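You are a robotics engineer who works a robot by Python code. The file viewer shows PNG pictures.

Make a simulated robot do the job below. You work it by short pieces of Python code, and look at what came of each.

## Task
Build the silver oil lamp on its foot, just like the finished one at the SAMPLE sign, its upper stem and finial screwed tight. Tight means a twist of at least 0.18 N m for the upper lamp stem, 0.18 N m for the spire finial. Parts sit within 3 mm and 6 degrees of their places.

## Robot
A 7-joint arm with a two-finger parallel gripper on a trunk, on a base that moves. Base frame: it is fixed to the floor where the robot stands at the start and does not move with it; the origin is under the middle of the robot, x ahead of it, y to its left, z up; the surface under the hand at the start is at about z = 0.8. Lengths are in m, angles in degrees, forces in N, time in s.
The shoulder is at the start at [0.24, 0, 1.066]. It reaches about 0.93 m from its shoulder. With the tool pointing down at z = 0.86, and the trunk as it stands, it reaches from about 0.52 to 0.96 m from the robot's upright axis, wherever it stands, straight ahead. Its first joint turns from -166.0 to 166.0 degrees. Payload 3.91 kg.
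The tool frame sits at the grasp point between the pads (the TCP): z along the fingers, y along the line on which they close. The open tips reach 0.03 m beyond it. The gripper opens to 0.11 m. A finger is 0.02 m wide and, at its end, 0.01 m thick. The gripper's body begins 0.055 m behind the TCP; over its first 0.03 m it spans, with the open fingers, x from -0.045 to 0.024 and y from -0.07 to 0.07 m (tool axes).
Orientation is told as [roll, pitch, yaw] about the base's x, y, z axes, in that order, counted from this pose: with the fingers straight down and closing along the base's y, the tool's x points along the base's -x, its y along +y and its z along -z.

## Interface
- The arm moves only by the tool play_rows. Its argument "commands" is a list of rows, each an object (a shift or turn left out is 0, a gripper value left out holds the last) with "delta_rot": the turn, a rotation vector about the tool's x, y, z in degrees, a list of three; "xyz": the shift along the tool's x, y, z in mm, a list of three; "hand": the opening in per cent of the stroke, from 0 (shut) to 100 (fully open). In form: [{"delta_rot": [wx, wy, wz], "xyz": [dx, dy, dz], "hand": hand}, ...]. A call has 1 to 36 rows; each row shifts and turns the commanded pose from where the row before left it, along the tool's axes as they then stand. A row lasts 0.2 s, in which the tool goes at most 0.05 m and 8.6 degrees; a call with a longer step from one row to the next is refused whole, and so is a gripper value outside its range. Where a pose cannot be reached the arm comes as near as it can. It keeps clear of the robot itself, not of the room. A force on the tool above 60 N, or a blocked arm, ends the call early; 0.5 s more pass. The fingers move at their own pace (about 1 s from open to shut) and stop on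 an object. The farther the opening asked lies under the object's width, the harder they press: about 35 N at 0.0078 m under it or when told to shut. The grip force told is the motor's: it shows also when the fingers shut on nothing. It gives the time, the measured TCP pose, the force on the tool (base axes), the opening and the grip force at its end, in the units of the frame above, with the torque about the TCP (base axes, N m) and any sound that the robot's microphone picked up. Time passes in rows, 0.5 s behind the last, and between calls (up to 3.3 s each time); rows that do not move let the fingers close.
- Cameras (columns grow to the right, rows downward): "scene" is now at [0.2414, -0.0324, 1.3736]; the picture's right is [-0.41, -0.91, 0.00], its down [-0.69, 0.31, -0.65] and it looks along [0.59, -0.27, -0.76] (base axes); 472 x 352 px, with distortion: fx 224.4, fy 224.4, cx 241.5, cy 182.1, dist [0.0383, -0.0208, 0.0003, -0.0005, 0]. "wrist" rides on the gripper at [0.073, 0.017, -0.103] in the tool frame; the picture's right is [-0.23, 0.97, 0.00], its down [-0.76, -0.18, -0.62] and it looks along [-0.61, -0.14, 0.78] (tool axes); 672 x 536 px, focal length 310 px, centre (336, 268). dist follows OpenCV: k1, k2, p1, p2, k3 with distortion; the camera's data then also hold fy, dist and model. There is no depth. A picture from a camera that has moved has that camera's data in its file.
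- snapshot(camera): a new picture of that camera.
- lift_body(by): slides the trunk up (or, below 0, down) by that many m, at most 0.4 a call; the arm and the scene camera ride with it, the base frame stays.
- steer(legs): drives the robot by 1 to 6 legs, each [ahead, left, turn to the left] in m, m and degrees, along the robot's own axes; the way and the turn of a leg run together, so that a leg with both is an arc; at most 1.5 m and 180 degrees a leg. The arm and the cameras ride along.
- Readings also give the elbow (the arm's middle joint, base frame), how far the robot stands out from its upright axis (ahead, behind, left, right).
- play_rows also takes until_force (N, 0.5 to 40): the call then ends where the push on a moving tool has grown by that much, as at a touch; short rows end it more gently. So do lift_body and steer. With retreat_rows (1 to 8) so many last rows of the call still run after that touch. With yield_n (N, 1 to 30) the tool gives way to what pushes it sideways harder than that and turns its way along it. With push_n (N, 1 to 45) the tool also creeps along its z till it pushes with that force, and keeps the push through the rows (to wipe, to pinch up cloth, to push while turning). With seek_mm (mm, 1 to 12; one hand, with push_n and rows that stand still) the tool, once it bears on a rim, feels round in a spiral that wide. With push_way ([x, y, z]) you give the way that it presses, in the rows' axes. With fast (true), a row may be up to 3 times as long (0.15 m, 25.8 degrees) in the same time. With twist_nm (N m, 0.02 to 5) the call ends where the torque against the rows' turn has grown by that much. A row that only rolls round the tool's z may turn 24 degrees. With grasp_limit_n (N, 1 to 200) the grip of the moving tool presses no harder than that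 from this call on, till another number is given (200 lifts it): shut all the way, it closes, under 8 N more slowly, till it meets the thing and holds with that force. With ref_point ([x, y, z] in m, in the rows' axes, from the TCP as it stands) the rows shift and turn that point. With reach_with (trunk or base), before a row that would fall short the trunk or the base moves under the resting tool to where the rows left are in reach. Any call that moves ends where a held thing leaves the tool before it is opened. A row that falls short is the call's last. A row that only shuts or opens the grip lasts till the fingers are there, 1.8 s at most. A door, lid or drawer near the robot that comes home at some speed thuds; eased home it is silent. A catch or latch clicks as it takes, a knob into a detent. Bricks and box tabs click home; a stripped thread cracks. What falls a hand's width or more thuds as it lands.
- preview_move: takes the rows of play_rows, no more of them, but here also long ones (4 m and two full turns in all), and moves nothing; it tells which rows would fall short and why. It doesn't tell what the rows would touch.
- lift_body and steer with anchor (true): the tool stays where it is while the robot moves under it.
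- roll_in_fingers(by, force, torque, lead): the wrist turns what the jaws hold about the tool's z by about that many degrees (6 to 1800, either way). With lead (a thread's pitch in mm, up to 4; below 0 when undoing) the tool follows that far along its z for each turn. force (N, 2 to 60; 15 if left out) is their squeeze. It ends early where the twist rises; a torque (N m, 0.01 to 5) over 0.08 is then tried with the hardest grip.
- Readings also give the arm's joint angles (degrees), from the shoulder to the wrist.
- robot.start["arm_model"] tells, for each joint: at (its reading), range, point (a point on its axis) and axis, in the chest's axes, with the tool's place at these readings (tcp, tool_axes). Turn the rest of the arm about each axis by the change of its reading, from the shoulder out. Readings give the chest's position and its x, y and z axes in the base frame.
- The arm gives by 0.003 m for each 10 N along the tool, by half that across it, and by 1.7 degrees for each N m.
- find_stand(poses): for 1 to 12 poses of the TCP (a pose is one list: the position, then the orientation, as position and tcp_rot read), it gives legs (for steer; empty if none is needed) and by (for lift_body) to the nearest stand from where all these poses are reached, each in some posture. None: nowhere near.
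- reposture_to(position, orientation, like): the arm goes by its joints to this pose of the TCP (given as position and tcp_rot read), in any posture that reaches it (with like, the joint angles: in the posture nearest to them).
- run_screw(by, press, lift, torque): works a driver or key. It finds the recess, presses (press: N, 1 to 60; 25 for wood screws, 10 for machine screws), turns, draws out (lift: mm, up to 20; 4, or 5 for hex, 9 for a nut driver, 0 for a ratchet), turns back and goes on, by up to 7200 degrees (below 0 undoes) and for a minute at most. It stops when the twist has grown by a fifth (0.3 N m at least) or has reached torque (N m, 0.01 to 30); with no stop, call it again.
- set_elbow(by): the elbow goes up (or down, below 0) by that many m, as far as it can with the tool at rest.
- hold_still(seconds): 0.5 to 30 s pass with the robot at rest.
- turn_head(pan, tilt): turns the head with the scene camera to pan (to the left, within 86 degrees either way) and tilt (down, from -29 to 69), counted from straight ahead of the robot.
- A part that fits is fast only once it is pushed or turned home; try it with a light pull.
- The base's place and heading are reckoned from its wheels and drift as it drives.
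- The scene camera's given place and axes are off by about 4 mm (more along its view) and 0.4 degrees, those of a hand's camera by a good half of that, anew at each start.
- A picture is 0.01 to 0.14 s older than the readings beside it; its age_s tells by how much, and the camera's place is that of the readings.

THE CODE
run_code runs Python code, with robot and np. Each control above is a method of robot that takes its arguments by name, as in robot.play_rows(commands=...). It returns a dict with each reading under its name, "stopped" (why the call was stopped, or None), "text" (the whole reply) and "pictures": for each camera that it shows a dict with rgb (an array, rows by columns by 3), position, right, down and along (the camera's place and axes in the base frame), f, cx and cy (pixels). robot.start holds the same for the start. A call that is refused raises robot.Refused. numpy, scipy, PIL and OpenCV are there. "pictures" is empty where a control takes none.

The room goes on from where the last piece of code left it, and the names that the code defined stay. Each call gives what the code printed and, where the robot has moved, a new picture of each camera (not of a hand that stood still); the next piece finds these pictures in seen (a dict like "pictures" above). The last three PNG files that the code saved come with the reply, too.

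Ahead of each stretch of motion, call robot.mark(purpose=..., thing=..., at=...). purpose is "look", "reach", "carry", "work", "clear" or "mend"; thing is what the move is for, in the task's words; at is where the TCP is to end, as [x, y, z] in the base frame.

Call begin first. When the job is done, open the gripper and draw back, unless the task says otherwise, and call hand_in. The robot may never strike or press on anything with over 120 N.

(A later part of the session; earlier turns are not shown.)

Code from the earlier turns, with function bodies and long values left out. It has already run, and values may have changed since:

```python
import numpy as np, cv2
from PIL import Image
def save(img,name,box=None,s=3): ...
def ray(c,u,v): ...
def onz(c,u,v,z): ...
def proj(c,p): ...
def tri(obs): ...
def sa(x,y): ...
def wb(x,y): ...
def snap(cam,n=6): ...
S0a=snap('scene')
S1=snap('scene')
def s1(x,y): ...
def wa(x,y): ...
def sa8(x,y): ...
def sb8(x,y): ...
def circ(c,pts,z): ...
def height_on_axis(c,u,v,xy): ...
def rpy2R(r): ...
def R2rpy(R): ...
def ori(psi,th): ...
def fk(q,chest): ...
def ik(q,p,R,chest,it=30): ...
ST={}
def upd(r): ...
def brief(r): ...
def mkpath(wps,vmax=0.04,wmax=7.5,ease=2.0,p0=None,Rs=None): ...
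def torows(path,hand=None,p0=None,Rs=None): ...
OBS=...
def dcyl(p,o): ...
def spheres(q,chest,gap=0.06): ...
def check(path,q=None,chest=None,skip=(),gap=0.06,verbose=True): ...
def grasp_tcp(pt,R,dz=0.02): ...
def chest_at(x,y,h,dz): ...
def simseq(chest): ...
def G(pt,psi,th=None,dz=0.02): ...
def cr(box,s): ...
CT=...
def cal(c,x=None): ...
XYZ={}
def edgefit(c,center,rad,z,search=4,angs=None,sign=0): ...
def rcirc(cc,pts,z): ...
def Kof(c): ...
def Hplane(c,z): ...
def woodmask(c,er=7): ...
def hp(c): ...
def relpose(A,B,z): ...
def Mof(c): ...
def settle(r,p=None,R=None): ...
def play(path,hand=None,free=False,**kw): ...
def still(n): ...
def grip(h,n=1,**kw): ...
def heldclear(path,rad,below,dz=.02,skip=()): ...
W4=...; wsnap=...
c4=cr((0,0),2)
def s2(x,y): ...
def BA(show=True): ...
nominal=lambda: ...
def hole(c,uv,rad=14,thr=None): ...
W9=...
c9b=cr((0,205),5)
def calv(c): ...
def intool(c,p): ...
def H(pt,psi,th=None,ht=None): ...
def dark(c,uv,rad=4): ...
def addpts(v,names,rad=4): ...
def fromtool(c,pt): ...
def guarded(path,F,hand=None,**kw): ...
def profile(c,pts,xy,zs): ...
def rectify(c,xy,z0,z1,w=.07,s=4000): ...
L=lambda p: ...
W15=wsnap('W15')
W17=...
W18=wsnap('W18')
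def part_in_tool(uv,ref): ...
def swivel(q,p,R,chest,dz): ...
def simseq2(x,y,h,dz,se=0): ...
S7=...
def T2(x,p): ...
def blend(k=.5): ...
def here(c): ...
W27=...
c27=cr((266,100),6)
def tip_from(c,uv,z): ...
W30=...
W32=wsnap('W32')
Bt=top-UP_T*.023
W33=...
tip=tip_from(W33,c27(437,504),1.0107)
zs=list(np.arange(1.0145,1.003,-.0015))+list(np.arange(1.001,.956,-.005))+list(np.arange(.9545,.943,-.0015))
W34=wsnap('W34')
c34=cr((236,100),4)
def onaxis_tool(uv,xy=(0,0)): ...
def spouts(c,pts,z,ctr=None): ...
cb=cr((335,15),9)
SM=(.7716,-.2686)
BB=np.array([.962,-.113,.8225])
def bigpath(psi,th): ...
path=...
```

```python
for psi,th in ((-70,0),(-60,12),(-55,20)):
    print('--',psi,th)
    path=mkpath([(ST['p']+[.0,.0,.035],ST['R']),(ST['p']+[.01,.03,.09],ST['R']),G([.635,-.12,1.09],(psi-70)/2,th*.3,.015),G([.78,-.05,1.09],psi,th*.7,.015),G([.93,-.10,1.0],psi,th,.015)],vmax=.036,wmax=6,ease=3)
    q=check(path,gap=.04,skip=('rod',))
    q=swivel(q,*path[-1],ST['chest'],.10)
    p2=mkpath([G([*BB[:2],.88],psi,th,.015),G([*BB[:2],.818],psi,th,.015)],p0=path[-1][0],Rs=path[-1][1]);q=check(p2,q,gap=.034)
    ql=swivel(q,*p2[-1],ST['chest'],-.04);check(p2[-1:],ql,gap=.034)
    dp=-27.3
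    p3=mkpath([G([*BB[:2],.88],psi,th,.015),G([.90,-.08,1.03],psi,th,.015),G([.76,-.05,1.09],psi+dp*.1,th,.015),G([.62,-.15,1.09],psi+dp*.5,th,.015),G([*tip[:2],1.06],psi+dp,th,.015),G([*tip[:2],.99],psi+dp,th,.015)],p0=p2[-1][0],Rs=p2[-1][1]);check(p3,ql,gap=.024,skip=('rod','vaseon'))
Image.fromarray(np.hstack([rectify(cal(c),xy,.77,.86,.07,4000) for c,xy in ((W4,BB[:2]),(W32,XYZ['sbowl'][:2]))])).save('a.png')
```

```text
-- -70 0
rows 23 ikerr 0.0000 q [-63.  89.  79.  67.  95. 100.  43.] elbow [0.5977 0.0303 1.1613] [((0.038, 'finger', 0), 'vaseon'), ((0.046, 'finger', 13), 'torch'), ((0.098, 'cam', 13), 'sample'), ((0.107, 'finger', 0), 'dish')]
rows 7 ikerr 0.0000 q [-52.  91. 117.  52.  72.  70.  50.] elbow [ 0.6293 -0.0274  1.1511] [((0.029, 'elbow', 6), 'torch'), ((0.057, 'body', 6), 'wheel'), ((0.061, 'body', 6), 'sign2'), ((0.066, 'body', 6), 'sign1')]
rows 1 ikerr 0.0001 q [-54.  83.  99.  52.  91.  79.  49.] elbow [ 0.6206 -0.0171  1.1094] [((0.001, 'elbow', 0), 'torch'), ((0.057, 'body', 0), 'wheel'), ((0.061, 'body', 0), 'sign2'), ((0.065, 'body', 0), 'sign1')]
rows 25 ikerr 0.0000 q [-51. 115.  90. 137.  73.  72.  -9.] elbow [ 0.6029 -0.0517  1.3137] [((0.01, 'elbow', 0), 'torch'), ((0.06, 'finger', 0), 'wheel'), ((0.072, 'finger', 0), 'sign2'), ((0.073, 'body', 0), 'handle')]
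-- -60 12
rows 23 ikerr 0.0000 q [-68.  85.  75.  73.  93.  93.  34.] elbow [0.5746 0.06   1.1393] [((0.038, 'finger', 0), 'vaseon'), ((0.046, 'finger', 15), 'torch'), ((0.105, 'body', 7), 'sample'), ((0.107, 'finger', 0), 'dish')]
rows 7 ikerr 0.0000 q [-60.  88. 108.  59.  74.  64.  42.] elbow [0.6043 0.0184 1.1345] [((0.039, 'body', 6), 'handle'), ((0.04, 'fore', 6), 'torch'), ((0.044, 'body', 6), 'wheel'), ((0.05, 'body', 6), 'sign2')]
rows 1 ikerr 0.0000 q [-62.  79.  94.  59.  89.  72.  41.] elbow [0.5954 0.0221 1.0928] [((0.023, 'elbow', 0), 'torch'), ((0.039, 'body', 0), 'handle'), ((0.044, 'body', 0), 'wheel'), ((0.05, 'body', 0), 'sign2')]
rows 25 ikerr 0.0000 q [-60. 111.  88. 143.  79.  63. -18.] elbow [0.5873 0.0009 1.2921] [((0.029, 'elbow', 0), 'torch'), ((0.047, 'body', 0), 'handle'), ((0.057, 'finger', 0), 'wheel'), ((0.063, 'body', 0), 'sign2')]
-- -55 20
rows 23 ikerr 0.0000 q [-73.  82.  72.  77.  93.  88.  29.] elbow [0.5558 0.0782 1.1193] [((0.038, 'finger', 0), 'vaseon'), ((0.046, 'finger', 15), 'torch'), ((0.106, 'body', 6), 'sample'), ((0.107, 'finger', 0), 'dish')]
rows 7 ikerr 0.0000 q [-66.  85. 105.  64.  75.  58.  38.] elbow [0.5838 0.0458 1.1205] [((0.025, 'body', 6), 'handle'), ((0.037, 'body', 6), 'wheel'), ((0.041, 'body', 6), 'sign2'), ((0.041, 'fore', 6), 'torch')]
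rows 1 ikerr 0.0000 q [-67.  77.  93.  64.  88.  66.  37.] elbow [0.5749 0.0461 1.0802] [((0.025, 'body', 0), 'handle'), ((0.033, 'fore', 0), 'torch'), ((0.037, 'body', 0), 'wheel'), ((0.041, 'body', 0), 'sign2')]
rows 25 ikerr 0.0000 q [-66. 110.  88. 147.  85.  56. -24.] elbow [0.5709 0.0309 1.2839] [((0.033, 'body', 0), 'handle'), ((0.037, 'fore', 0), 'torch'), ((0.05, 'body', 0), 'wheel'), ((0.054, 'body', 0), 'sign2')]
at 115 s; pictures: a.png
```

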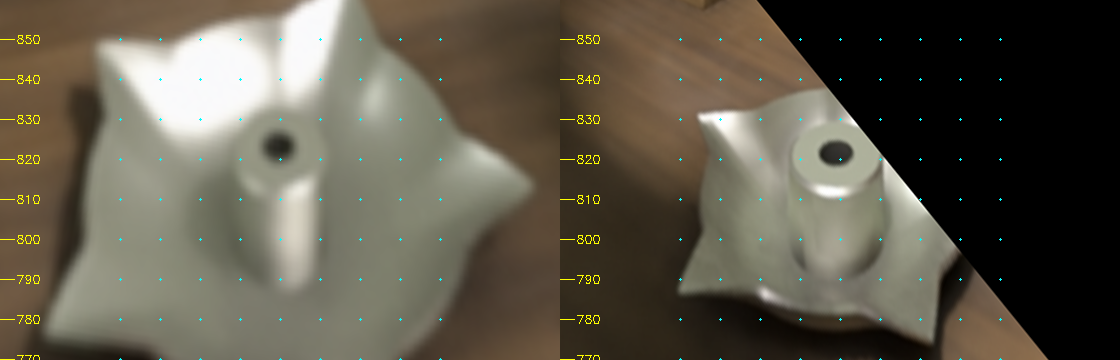

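```python
psi,th=-60,12
robot.mark(purpose="clear",thing="spool of the lamp",at=L(ST['p']+[.01,.03,.09]))
r=grip(38)
path=mkpath([(ST['p']+[.0,.0,.035],ST['R']),(ST['p']+[.01,.03,.09],ST['R']),G([.635,-.12,1.09],(psi-70)/2,th*.3,.015),G([.78,-.05,1.09],psi,th*.7,.015),G([.93,-.10,1.0],psi,th,.015)],vmax=.038,wmax=6,ease=3)
q=check(path,gap=.04,skip=('rod',));t=robot.preview_move(commands=torows(path))['text'];print(t)
if t.startswith('every'):
    robot.mark(purpose="reach",thing="big oil bowl of the lamp",at=L(G([*BB[:2],.82],psi,th,.015)[0]))
    r=play(path,hand={8:31});W35=wsnap('W35')
    r=robot.set_elbow(by=.13);settle(r,ST['p'],ST['R'])
    p2=mkpath([G([*BB[:2],.88],psi,th,.015),G([*BB[:2],.818],psi,th,.015)]);q=check(p2,gap=.034)
```

```text
reading-cmd [0.3 0.5 1.3] cam-cmd [-0.   0.1  0.9] fk-cmd [0.  0.4 0.2] rot [ 0.15 -0.2   0.18]
{'stopped': None, 'time_s': 116.0, 'position': [0.5378, -0.3915, 0.9839], 'tcp_rot': [-0.2, 0.0, 110.2], 'wrist_force': [0.0, -0.6, 0.6], 'ft_torque': [-0.04, 0.01, 0.02], 'finger_gap': 0.0421, 'grip_force': 0.1, 'joint angles': [-49.8, 99.3, 88.5, 137.7, 82.8, 84.2, -41.0], 'elbow': [0.6285, -0.0443, 1.22], 'chest position': [0.2058, -0.1329, 1.161]} {'mean force': [-0.02, 0.12, 0.24], "joints allow a turn about the tool's z of": [210.0, -130.0]}
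rows 22 ikerr 0.0000 q [-68.  85.  75.  73.  93.  93.  34.] elbow [0.5746 0.0599 1.1393] [((0.039, 'finger', 0), 'vaseon'), ((0.046, 'finger', 14), 'torch'), ((0.104, 'body', 6), 'sample'), ((0.108, 'finger', 0), 'dish')]
every row is in reach
reading-cmd [-1.5 -0.4 -1.5] cam-cmd [-1.7  1.2 -0.4] fk-cmd [-0.6  0.3 -1.3] rot [ 0.18  0.13 -0.16]
{'stopped': None, 'time_s': 120.9, 'position': [0.9269, -0.0977, 1.0132], 'tcp_rot': [-0.1, 11.6, 119.8], 'wrist_force': [0.6, -0.2, 0.9], 'ft_torque': [0.02, 0.0, -0.01], 'finger_gap': 0.034, 'grip_force': 0.1, 'joint angles': [-69.7, 91.4, 83.6, 72.8, 84.0, 86.7, 33.7], 'elbow': [0.5691, 0.0647, 1.176], 'chest position': [0.2058, -0.1328, 1.1607]} {"joints allow a turn about the tool's z of": [130.0, -210.0]}
reading-cmd [-0.6 -0.6 -0.3] cam-cmd [-1.  -0.1 -0.7] fk-cmd [-0.3 -0.7  0.3] rot [ 0.22  0.   -0.03]
{'stopped': None, 'time_s': 122.2, 'position': [0.9278, -0.0979, 1.0144], 'tcp_rot': [-0.1, 11.8, 119.9], 'wrist_force': [1.0, 0.1, 0.5], 'ft_torque': [-0.01, 0.01, -0.02], 'finger_gap': 0.034, 'grip_force': 0.1, 'joint angles': [-65.1, 114.9, 118.1, 72.8, 48.2, 64.6, 43.6], 'elbow': [0.5663, 0.0267, 1.2997], 'chest position': [0.2055, -0.134, 1.1625]} {}
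rows 7 ikerr 0.0000 q [-56.  96. 126.  59.  54.  55.  47.] elbow [ 0.6162 -0.0029  1.1801] [((0.039, 'body', 6), 'handle'), ((0.044, 'body', 6), 'wheel'), ((0.05, 'body', 6), 'sign2'), ((0.055, 'body', 6), 'sign1')]
at 122 s; pictures: scene, wrist
```

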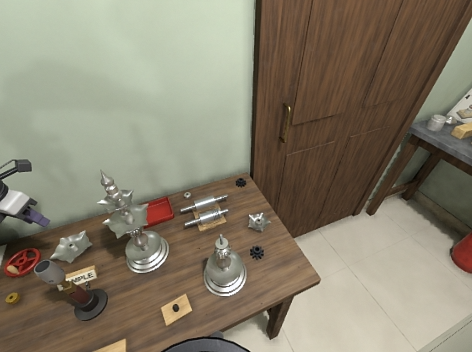

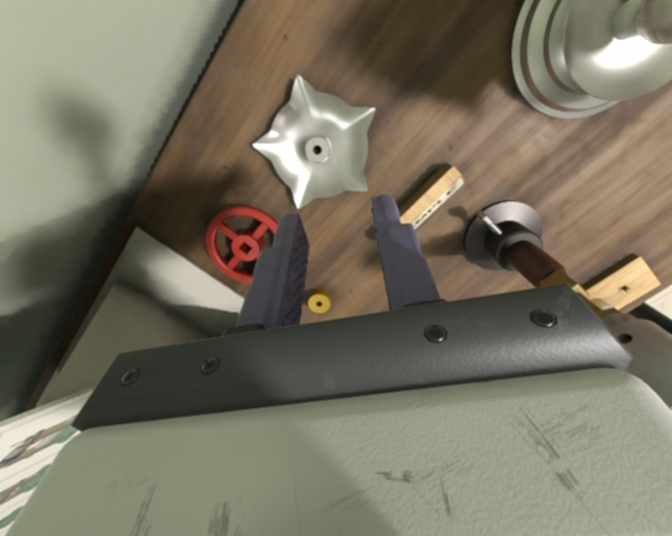

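```python
addpts('W35',['bbowl','yellow'],4);BA(['bbowl'])
BB=XYZ['bbowl'].copy()
path=mkpath([G([*BB[:2],.90],psi,th,.015),G([*BB[:2],.85],psi,th,.015)],vmax=.03)
r=play(path);W36=wsnap('W36');save(W36['rgb'],'a.png',(186,90,486,330),4)
check([G([*BB[:2],.818],psi,th,.015)],gap=.034)
uv=dark(W36,proj(cal(W36),BB)[0],7);uv=hole(W36,uv,13)[0];print(uv,tip_from(W36,uv,BB[2]))
```

```text
bbowl [315.8 145.8] [0.7 2.1]
yellow [317.6 300.6] [0.5 2.5]
w [-1.2344 -0.7604 -3.9897] [ 0.0982  0.0543 -0.1885] sd [0.2314 0.4519 0.7523] [0.0689 0.0585 0.0745]
s [-1.1653 -2.5881  0.4939] [ 0.1617 -0.3034 -0.3186] fing [0.0091 0.03   0.0009]
{'S0': [0.1, 0.1, -0.2], 'S1': [0.3, -0.2, 0.3], 'S2': [-0.1, 0.2, -0.1], 'S3': [0.1, 0.1, -0.0], 'S7': [-0.1, -0.0, 0.0], 'W0': [0.0, 0.1, 0.8], 'W1': [-0.4, -0.0, 0.4], 'W10': [0.4, 0.3, -0.3], 'W11': [0.1, 0.0, -0.3], 'W13': [-0.1, -0.1, 0.9], 'W15': [0.2, 0.3, -0.1], 'W19': [-0.2, -0.2, 0.2], 'W2': [0.1, 0.1, 0.3], 'W21': [-0.0, -0.2, 0.1], 'W22': [-0.0, 0.1, 0.0], 'W23': [0.8, -0.1, -1.4], 'W27': [-0.6, -0.2, -0.1], 'W30': [0.4, 0.4, 0.2], 'W35': [0.1, -0.7, -0.4], 'W4': [-0.4, -0.1, -0.6], 'W5': [-0.3, -0.3, -0.5], 'W6': [-0.0, -0.1, -0.2], 'W8': [0.5, 0.5, 0.3], 'W9': [-1.1, -0.1, 0.2]}
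bbowl [ 0.9619 -0.1126  0.8231] [0.8 0.7 1. ] {'W4': [-0.2, 0.3], 'W15': [0.2, -0.3], 'S7': [-0.1, -0.1], 'W35': [-0.1, 0.0]}
reading-cmd [-3.   2.  -1.5] cam-cmd [-1.7  2.8 -1.6] fk-cmd [-2.8  2.2 -1. ] rot [ 0.22  0.12 -0.08]
{'stopped': None, 'time_s': 124.0, 'position': [0.9574, -0.1079, 0.8632], 'tcp_rot': [0.0, 11.8, 119.9], 'wrist_force': [0.1, 0.0, 0.0], 'ft_torque': [0.02, 0.0, 0.01], 'finger_gap': 0.034, 'grip_force': 0.2, 'joint angles': [-58.2, 97.8, 121.4, 61.6, 57.7, 58.4, 44.7], 'elbow': [0.6083, 0.0089, 1.1906], 'chest position': [0.2051, -0.1327, 1.1611]} {"joints allow a turn about the tool's z of": [130.0, -230.0]}
rows 1 ikerr 0.0000 q [-57.  94. 122.  59.  58.  57.  46.] elbow [0.6133 0.0036 1.1705] [((0.039, 'body', 0), 'handle'), ((0.044, 'body', 0), 'wheel'), ((0.05, 'body', 0), 'sign2'), ((0.052, 'fore', 0), 'torch')]
[334.5325 216.7396] [ 0.9652 -0.1134  0.8231]
at 124 s; pictures: scene, wrist, a.png
```

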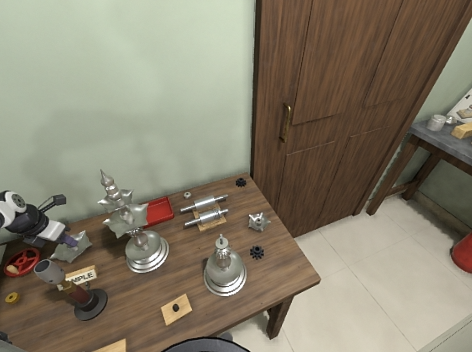

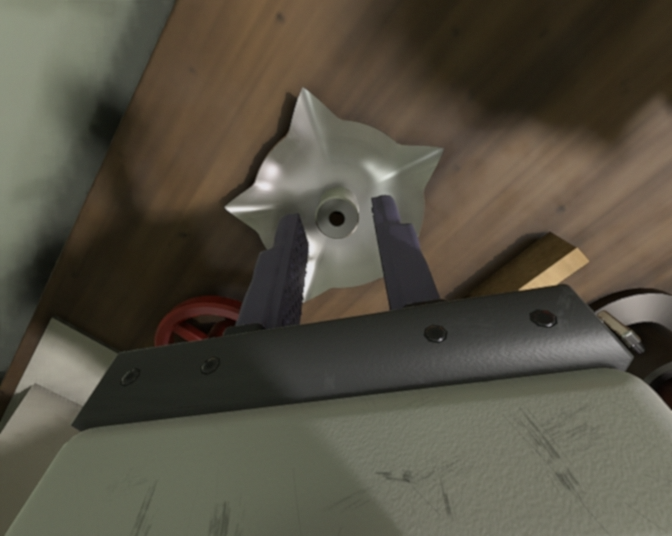

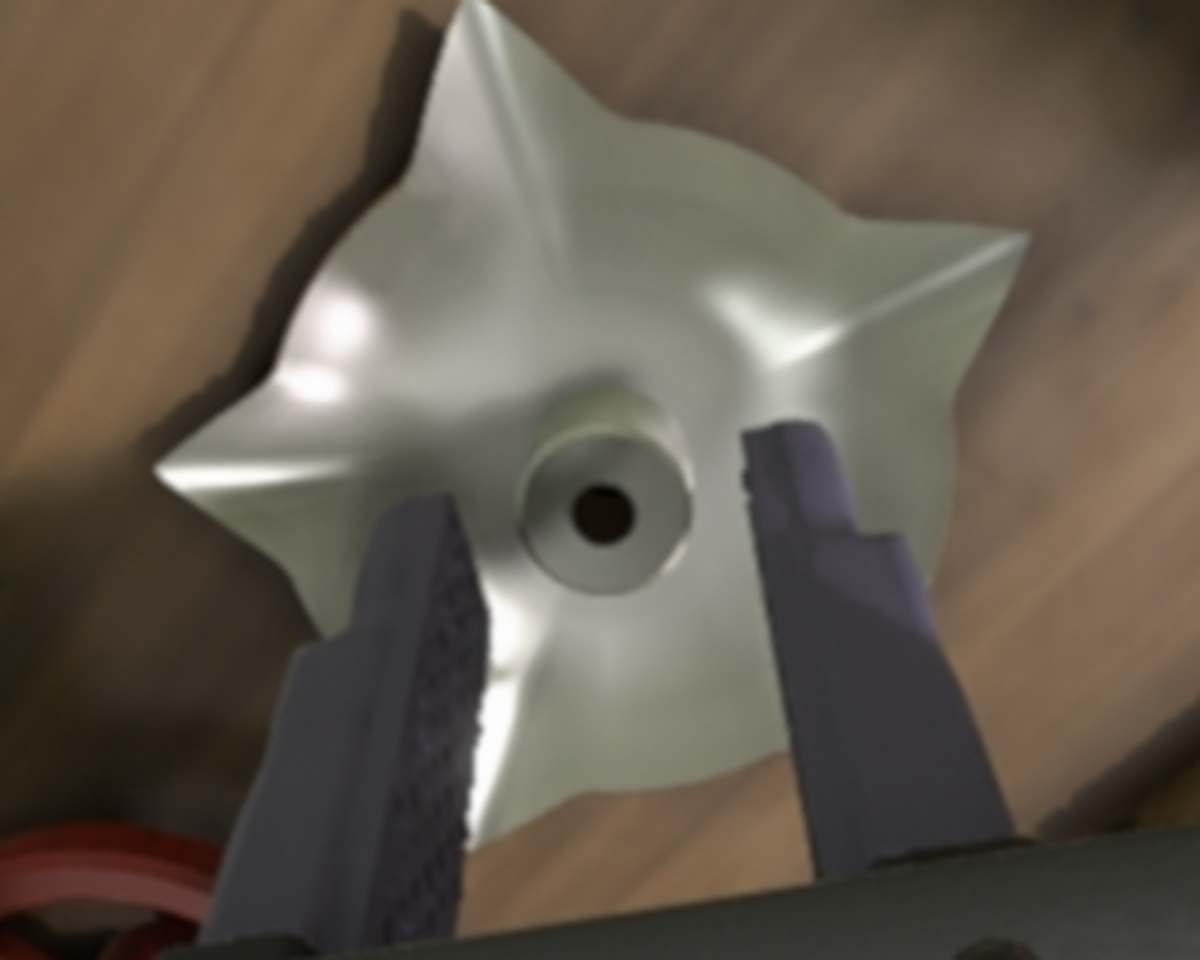

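```python
B=tip_from(W36,uv,BB[2])
r=play(mkpath([G([*B[:2],.835],psi,th,.02),G([*B[:2],.825],psi,th,.02)],vmax=.012,ease=1),hand={0:28})
r=guarded([G([*B[:2],z],psi,th,.02) for z in np.arange(.8235,.8135,-.0015)],2)
print('corner',ST['pe']+ST['R']@[-.009,0,.0305])
W37=wsnap('W37');save(W37['rgb'],'a.png',(186,110,486,350),4)
uv=dark(W37,proj(cal(W37),BB)[0],8);uv=hole(W37,uv,14)[0];print(uv,ST['R'].T@(tip_from(W37,uv,BB[2])-ST['p'])*1e3)
```

```text
reading-cmd [-1.4  2.3 -1.8] cam-cmd [-1.7  1.6 -1.3] fk-cmd [-1.1  3.2 -0.3] rot [ 0.25  0.15 -0.07]
{'stopped': None, 'time_s': 125.1, 'position': [0.9617, -0.1075, 0.8428], 'tcp_rot': [0.0, 11.8, 119.9], 'wrist_force': [-0.6, -0.4, 0.1], 'ft_torque': [0.01, 0.0, 0.0], 'finger_gap': 0.031, 'grip_force': 0.0, 'joint angles': [-57.1, 95.4, 121.8, 58.8, 58.2, 57.8, 45.9], 'elbow': [0.6103, 0.0057, 1.1758], 'chest position': [0.2051, -0.1328, 1.1611]} {"joints allow a turn about the tool's z of": [130.0, -230.0]}
pose from readings [ 0.9619 -0.1083  0.837 ] [ 0.9626 -0.1079  0.8357]
{'stopped': "stopped in row 7: the force on the tool changed by as much as was asked; the commanded pose now lies on the row's line, as far along as the tool got", 'time_s': 127.0, 'position': [0.9619, -0.1083, 0.837], 'tcp_rot': [0.0, 11.8, 119.9], 'wrist_force': [-1.1, 1.1, 0.3], 'ft_torque': [-0.02, -0.03, -0.03], 'finger_gap': 0.0307, 'grip_force': 0.0, 'joint angles': [-56.7, 94.6, 122.0, 58.3, 58.5, 57.4, 46.0], 'elbow': [0.6123, 0.003, 1.1713], 'chest position': [0.205, -0.1328, 1.1611]} {"joints allow a turn about the tool's z of": [130.0, -230.0], 'stopped in row 7': "the force on the tool changed by as much as was asked; the commanded pose now lies on the row's line, as far along as the tool got"}
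corner [ 0.961  -0.106   0.8047]
[342.064  239.5716] [-0.4133  1.8423 13.4816]
at 127 s; pictures: scene, wrist, a.png
```

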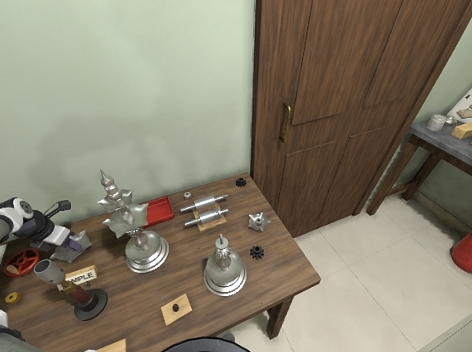

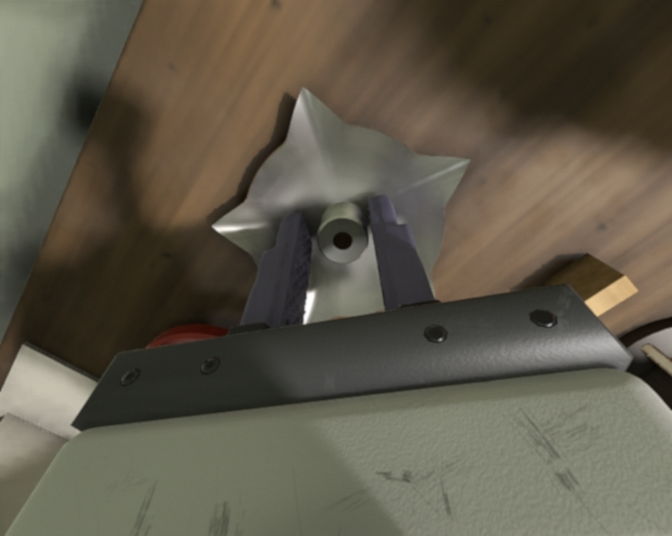

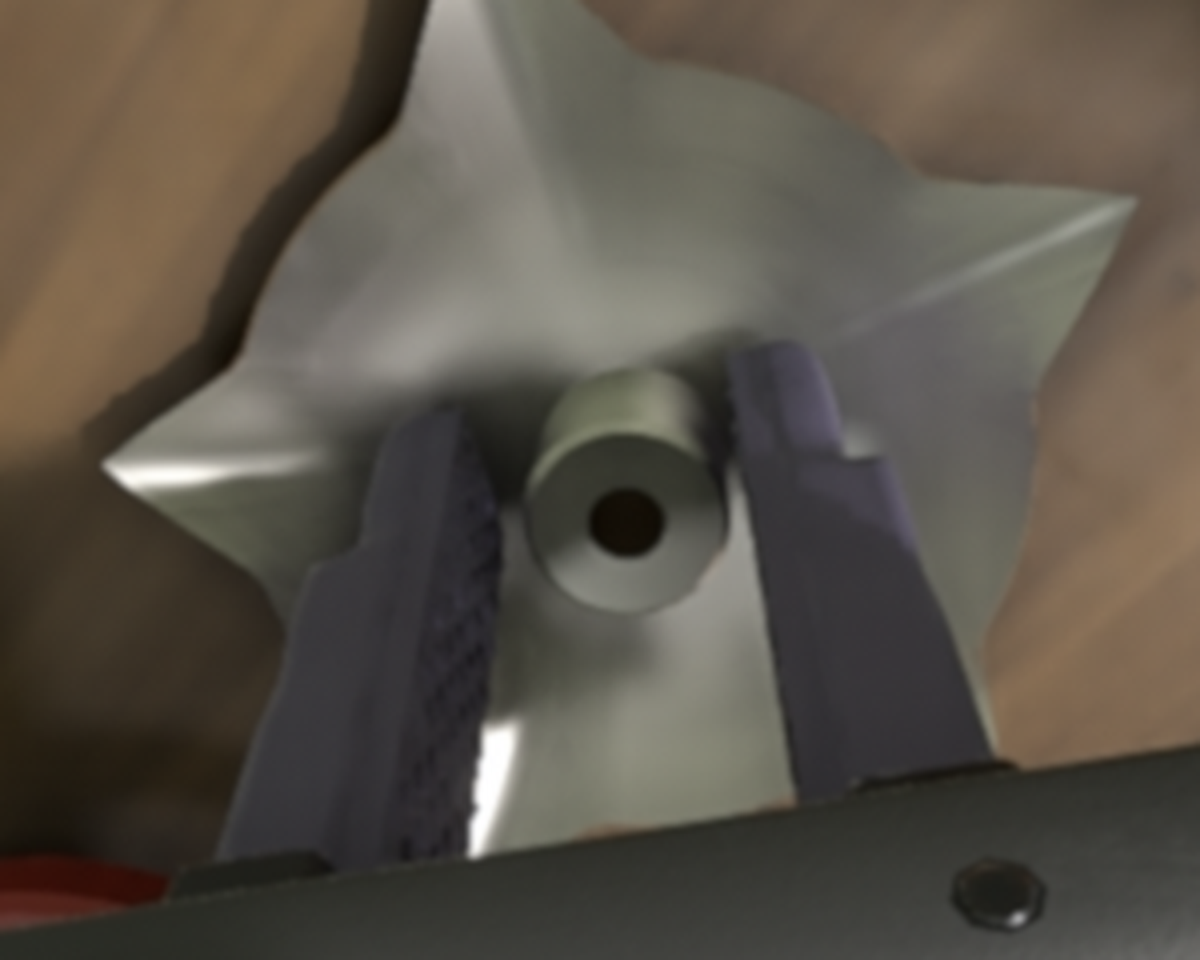

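```python
tips36=[(224,206.7),(303.5,87),(443,148)];tips37=[(211,226),(303.3,86),(470,159.3)]
print(spouts(here(W37),tips37,.816))
r=grip(0,n=3,grasp_limit_n=18)
W38=wsnap('W38');UP_T=ST['Re'].T@[0,0,1.];zg=ST['pe'][2];print(hole(W38,(339,240),14))
robot.mark(purpose="carry",thing="big oil bowl of the lamp",at=[.537,-.388,1.012])
r=play(mkpath([(ST['p']+[0,0,.02],ST['R'])],vmax=.012))
W39=wsnap('W39');print(hole(W39,(339,240),14));save(W39['rgb'],'a.png',(186,70,486,310),4)
```

```text
(array([ 0.9626, -0.1124,  0.0636]), array([  14.2,  -58.2, -129.6]), array([14.2, 13.8, 14.4]), array([0.0636, 0.0636, 0.0636]))
reading-cmd [-1.2  1.5  0.7] cam-cmd [-0.5  1.9 -0.5] fk-cmd [-1.6  2.7 -0.7] rot [ 0.32  0.12 -0.08]
{'stopped': None, 'time_s': 128.5, 'position': [0.9619, -0.1083, 0.8371], 'tcp_rot': [0.0, 11.8, 119.9], 'wrist_force': [-0.4, -0.2, 0.3], 'ft_torque': [0.01, -0.02, 0.02], 'finger_gap': 0.0233, 'grip_force': 17.0, 'joint angles': [-56.8, 94.6, 122.1, 58.3, 58.5, 57.4, 46.0], 'elbow': [0.6137, 0.0013, 1.1671], 'chest position': [0.2051, -0.1328, 1.1611]} {'mean force': [-0.19, 0.06, 0.03], "joints allow a turn about the tool's z of": [130.0, -230.0]}
(array([337.9723, 240.5525]), np.float64(17.68615735278934))
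reading-cmd [-1.8  1.1 -1.3] cam-cmd [-1.9  1.6 -1.8] fk-cmd [-1.7  1.  -1.2] rot [ 0.23  0.13 -0.07]
{'stopped': None, 'time_s': 129.8, 'position': [0.9613, -0.1087, 0.8551], 'tcp_rot': [0.0, 11.8, 119.9], 'wrist_force': [0.5, -0.5, -1.4], 'ft_torque': [0.04, 0.02, 0.04], 'finger_gap': 0.0233, 'grip_force': 16.9, 'joint angles': [-57.4, 96.5, 121.3, 59.8, 58.1, 58.5, 45.3], 'elbow': [0.6113, 0.0079, 1.1831], 'chest position': [0.2053, -0.1328, 1.161]} {"joints allow a turn about the tool's z of": [130.0, -230.0]}
(array([337.944 , 240.5874]), np.float64(17.673392717116872))
at 130 s; pictures: scene, wrist, a.png
```

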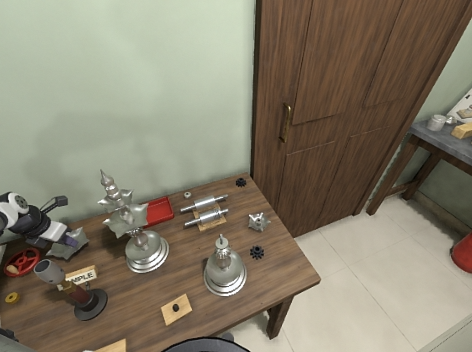

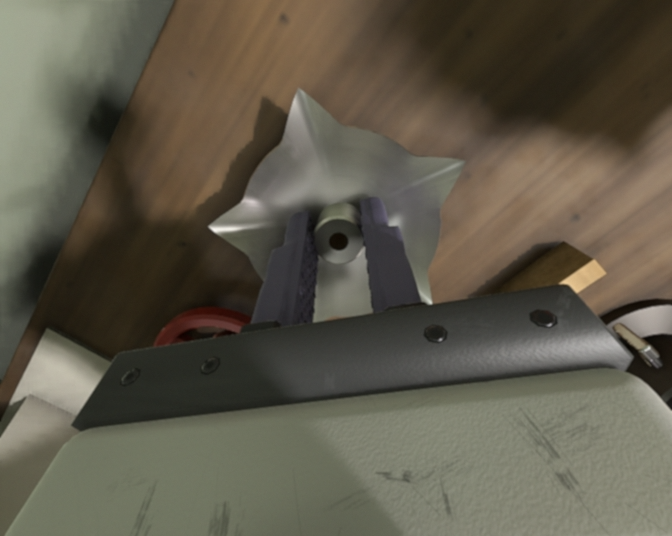

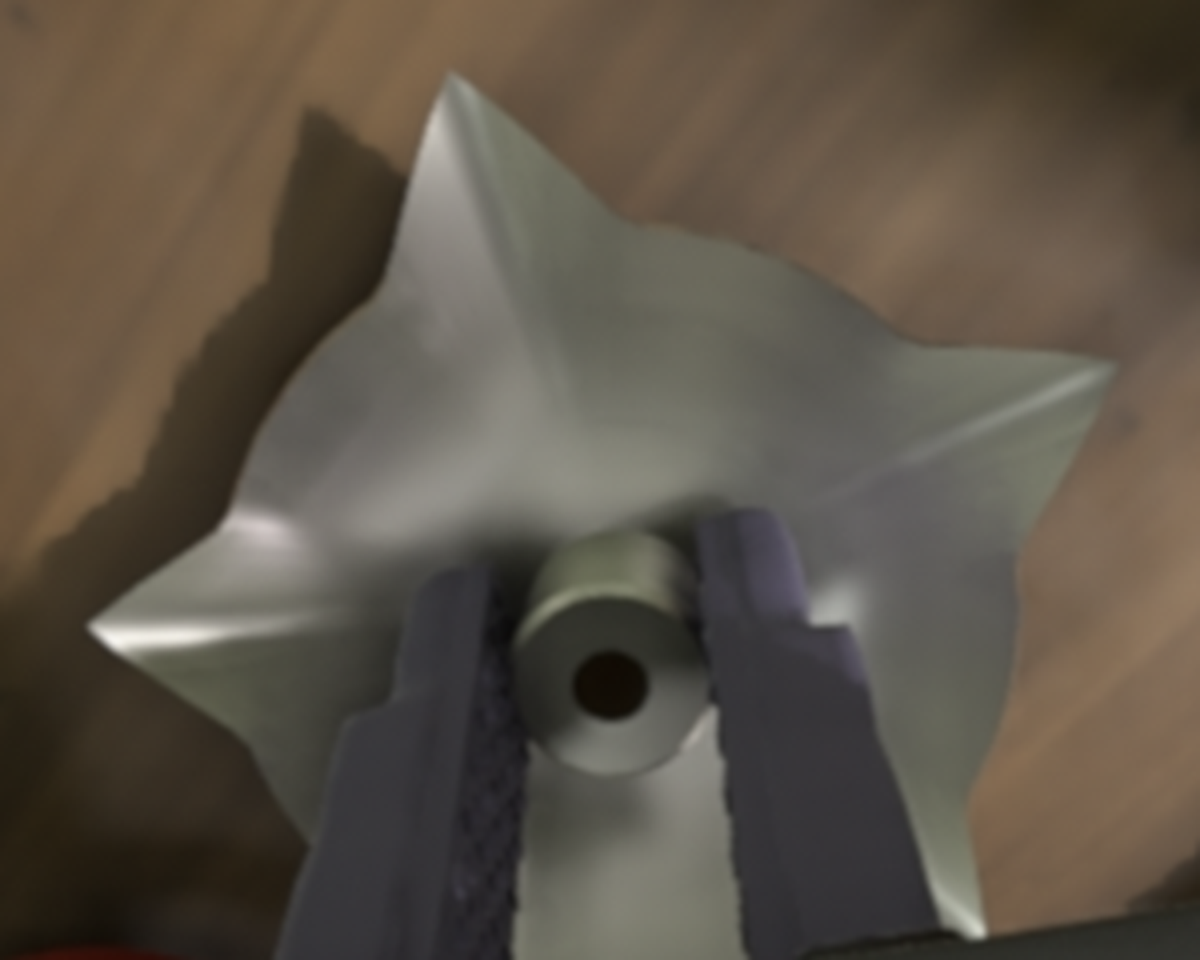

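```python
top=part_in_tool((337.95,240.57),UP_T*(.8233-zg));Bt=top-UP_T*.0235;print(top*1e3,Bt*1e3,UP_T)
thb=np.degrees(np.arcsin(UP_T[0]));print(thb)
ROD=np.array([.5374,-.392,1.0105]);PSB=-87
wps=[H([.962,-.112,.87],-60,12,Bt),H([.90,-.08,1.02],-60,12,Bt),H([.76,-.055,1.075],-63,12,Bt),H([.605,-.15,1.065],-76,12,Bt),H([.548,-.315,1.026],PSB,12,Bt)]
path=mkpath(wps,vmax=.03,wmax=5,ease=4)
q=check(path,gap=.024);heldclear(path,.065,.018,.02)
t=robot.preview_move(commands=torows(path+mkpath([H([*ROD[:2],1.02],PSB,12,Bt),H([*ROD[:2],.975],PSB,12,Bt)],p0=path[-1][0],Rs=path[-1][1],ease=.01)))['text'];print(t)
```

```text
[-0.3751 -0.0941 13.3685] [-5.126  -0.0692 36.3833] [ 0.2022 -0.0011 -0.9794]
11.663665433089006
rows 28 ikerr 0.0001 q [-84. 124.  76. 145.  58.  58.   5.] elbow [0.4706 0.0677 1.3693] [((0.052, 'finger', 12), 'torch'), ((0.059, 'body', 0), 'handle'), ((0.059, 'finger', 0), 'wheel'), ((0.067, 'finger', 27), 'rod')]
held [((0.017, 0), 'wheel'), ((0.017, 27), 'rod'), ((0.034, 0), 'sign1'), ((0.034, 10), 'torch')]
every row is in reach
at 130 s; pictures: scene, wrist
```

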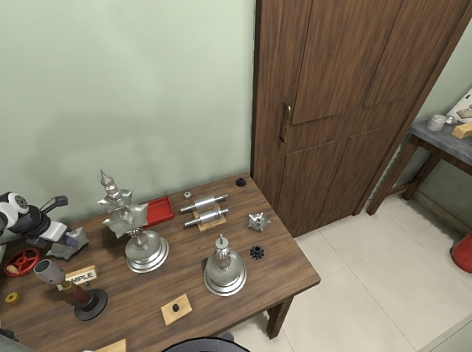

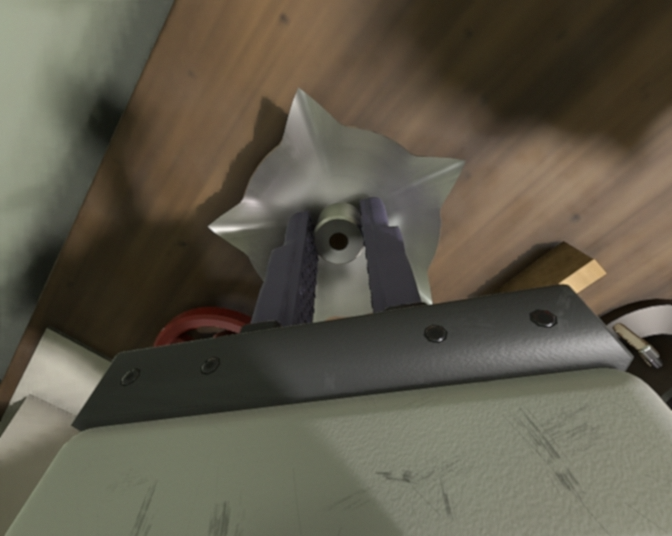

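```python
wps=[H([.962,-.112,.87],-60,12,Bt),H([.90,-.08,1.025],-60,12,Bt),H([.76,-.055,1.08],-63,12,Bt),H([.615,-.15,1.07],-77,12,Bt),H([.556,-.318,1.027],PSB,12,Bt)]
path=mkpath(wps,vmax=.03,wmax=5,ease=4)
q=check(path,gap=.024);heldclear(path,.065,.018,.02,skip=('wheel','sign1','sign2','sign3','handle'))
r=play(path);W40=wsnap('W40');print(hole(W40,(339,240),14));print(proj(cal(W40),ROD));save(W40['rgb'],'a.png',(280,30,460,200),6)
```

```text
rows 28 ikerr 0.0001 q [-83. 124.  77. 143.  58.  58.   6.] elbow [0.4756 0.0645 1.3688] [((0.057, 'finger', 12), 'torch'), ((0.059, 'body', 0), 'handle'), ((0.059, 'finger', 0), 'wheel'), ((0.065, 'finger', 27), 'rod')]
held [((0.018, 27), 'rod'), ((0.039, 11), 'torch'), ((0.084, 20), 'sample_sb'), ((0.091, 23), 'sample_bb')]
reading-cmd [-0.9  0.9 -1. ] cam-cmd [-0.1 -0.2  0.8] fk-cmd [-1.6  0.7 -0.1] rot [0.21 0.1  0.28]
{'stopped': None, 'time_s': 135.7, 'position': [0.5549, -0.3146, 1.0627], 'tcp_rot': [0.1, 12.0, 93.5], 'wrist_force': [-0.4, -0.3, -2.2], 'ft_torque': [-0.02, 0.0, 0.0], 'finger_gap': 0.0233, 'grip_force': 16.9, 'joint angles': [-78.1, 107.6, 73.4, 143.4, 67.0, 73.5, -3.5], 'elbow': [0.5188, 0.0861, 1.2789], 'chest position': [0.2052, -0.1328, 1.1607]} {"joints allow a turn about the tool's z of": [180.0, -40.0]}
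(array([343.8716, 243.894 ]), np.float64(23.29121908924465))
[[355.0914  54.3254]]
at 136 s; pictures: scene, wrist, a.png
```

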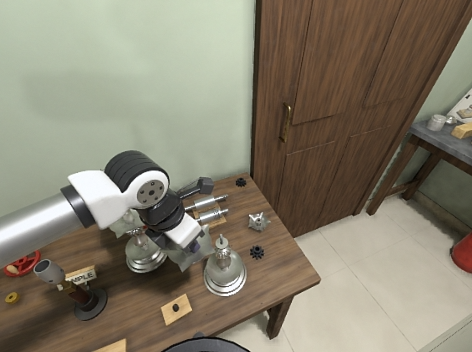

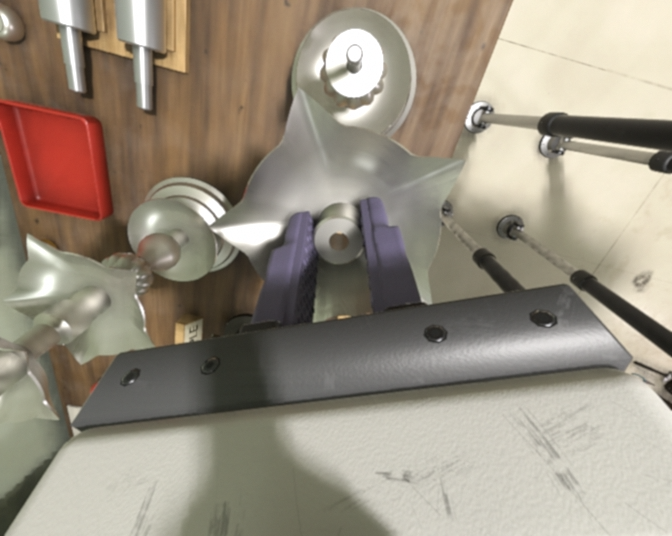

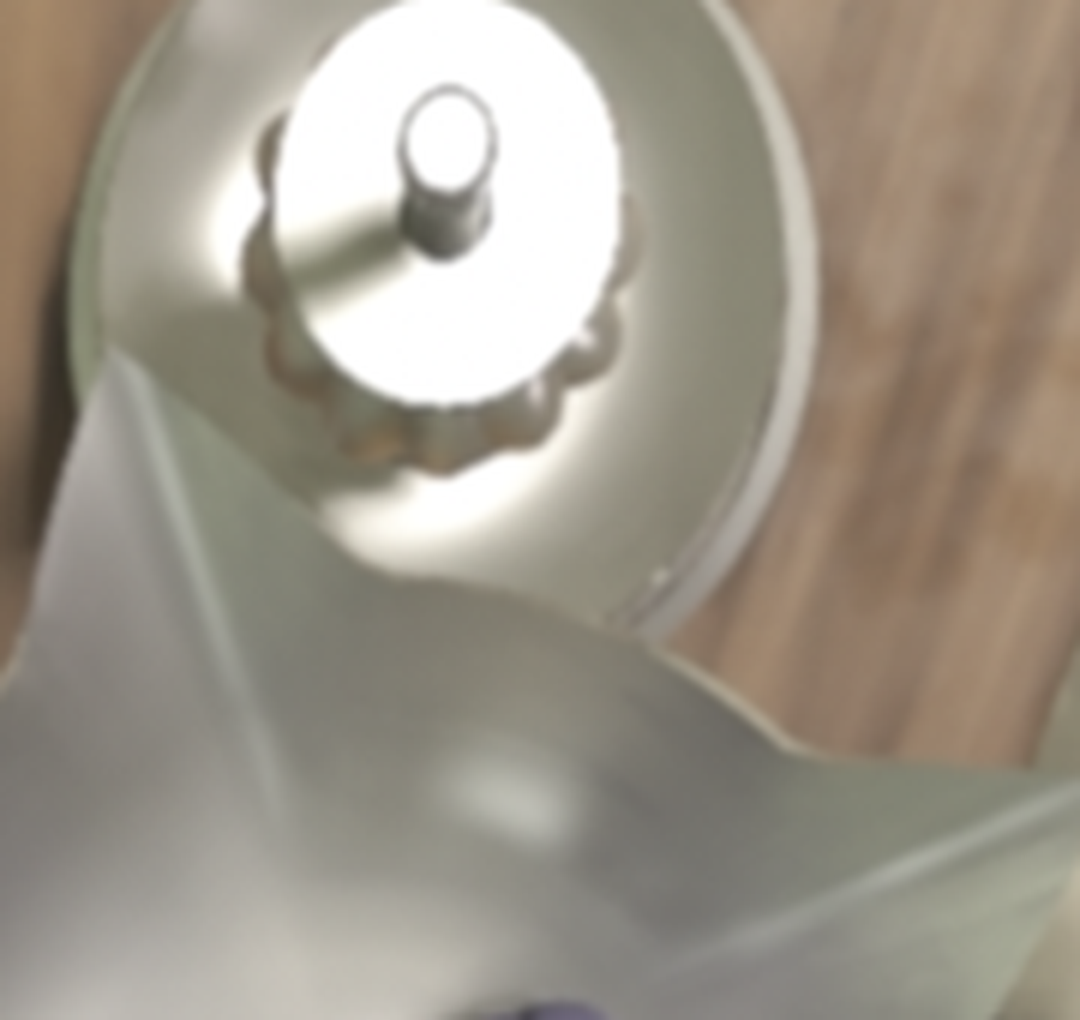

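```python
tip=tip_from(W40,(354.2,52.8),1.0105);print(tip)
tg=.6*tip[:2]+.4*np.array([.5372,-.3921])
path=mkpath([H([.543,-.37,1.024],PSB,11.8,Bt),H([*tg,1.017],PSB,11.8,Bt)],vmax=.016)
r=play(path)
zs=list(np.arange(1.0155,1.003,-.0015))+list(np.arange(1.001,.980,-.004))+list(np.arange(.979,.969,-.0015))
r=guarded([H([*tg,z],PSB,11.8,Bt) for z in zs],4)
print('bottom',ST['p']+ST['R']@Bt)
W41=wsnap('W41',12);save(W41['rgb'],'a.png',(276,180,406,310),7)
```

```text
[ 0.5379 -0.3928  1.0105]
reading-cmd [-0.4 -0.6 -0.3] cam-cmd [ 0.3  0.2 -0.9] fk-cmd [ 0.9  0.4 -0.8] rot [-0.08  0.16  0.35]
{'stopped': None, 'time_s': 137.4, 'position': [0.537, -0.3907, 1.0534], 'tcp_rot': [0.1, 11.9, 93.5], 'wrist_force': [0.1, 0.7, -1.1], 'ft_torque': [-0.01, 0.01, 0.01], 'finger_gap': 0.0233, 'grip_force': 16.8, 'joint angles': [-61.2, 108.6, 77.4, 140.4, 72.0, 72.1, -17.2], 'elbow': [0.5852, 0.0087, 1.2821], 'chest position': [0.2059, -0.1335, 1.1597]} {"joints allow a turn about the tool's z of": [190.0, -160.0]}
pose from readings [ 0.5356 -0.3884  1.0129] [ 0.5373 -0.3901  1.0121]
{'stopped': "stopped in row 21: the force on the tool changed by as much as was asked; the commanded pose now lies on the row's line, as far along as the tool got", 'time_s': 142.1, 'position': [0.5356, -0.3884, 1.0129], 'tcp_rot': [0.1, 12.0, 93.5], 'wrist_force': [-0.6, 0.3, -0.7], 'ft_torque': [0.01, -0.02, 0.0], 'finger_gap': 0.0233, 'grip_force': 17.0, 'joint angles': [-59.8, 107.0, 84.9, 142.3, 79.5, 68.4, -19.4], 'elbow': [0.5932, 0.004, 1.2695], 'chest position': [0.2058, -0.1333, 1.1597]} {"joints allow a turn about the tool's z of": [190.0, -150.0], 'stopped in row 21': "the force on the tool changed by as much as was asked; the commanded pose now lies on the row's line, as far along as the tool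 got"}
bottom [ 0.5376 -0.3925  0.9758]
at 142 s; pictures: scene, wrist, a.png
```

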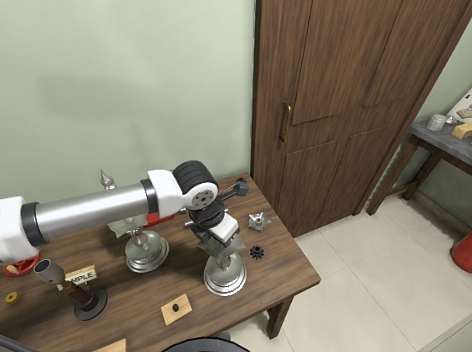

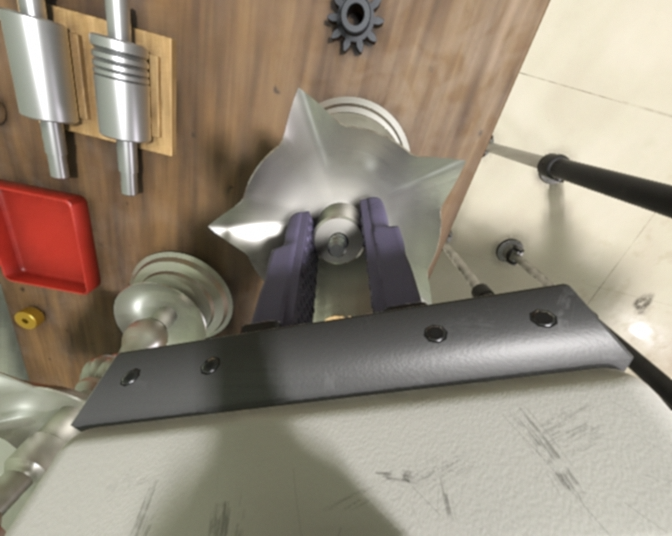

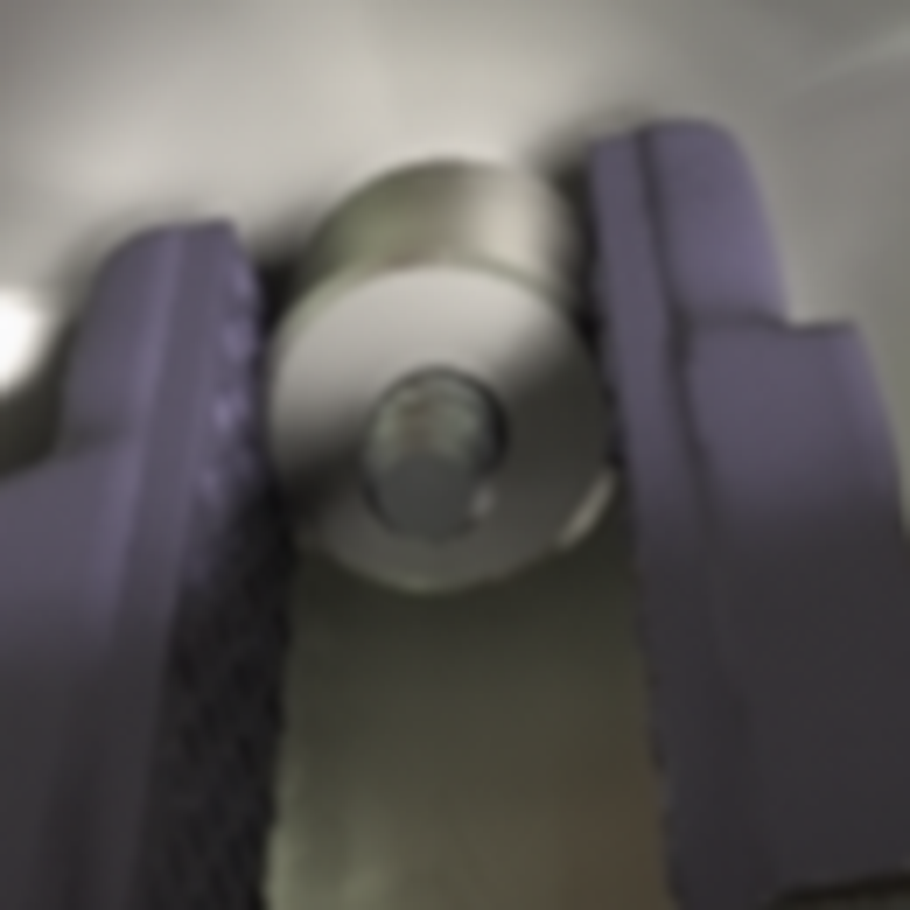

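```python
def old2new(c):
    return c
STM=XYZ['stemtip'];FIN=XYZ['fintip'];print(STM,FIN,XYZ['boardA'],XYZ['boardB'])
Image.fromarray(np.hstack([rectify(cal(c),xy[:2],.79,.925,.025,7000) for c,xy in ((W17,STM),(W18,STM),(W17,FIN),(W18,FIN))])).save('a.png')
save(W18['rgb'],'b.png',(465,0,535,70),12)
im=rectify(here(W41),tg,.99,1.02,.01,24000)
g=cv2.cvtColor(W34['rgb'],cv2.COLOR_RGB2GRAY)[268:312,322:357].astype(float);g=np.clip((g-20)*3,0,255).astype(np.uint8)
save(g,'c.png',None,18)
```

```text
[ 0.6195 -0.0074  0.915 ] [ 0.6014 -0.0411  0.8774] [ 0.5958 -0.1124  0.8104] [ 0.5516 -0.0909  0.8103]
at 142 s; pictures: a.png, b.png, c.png
```

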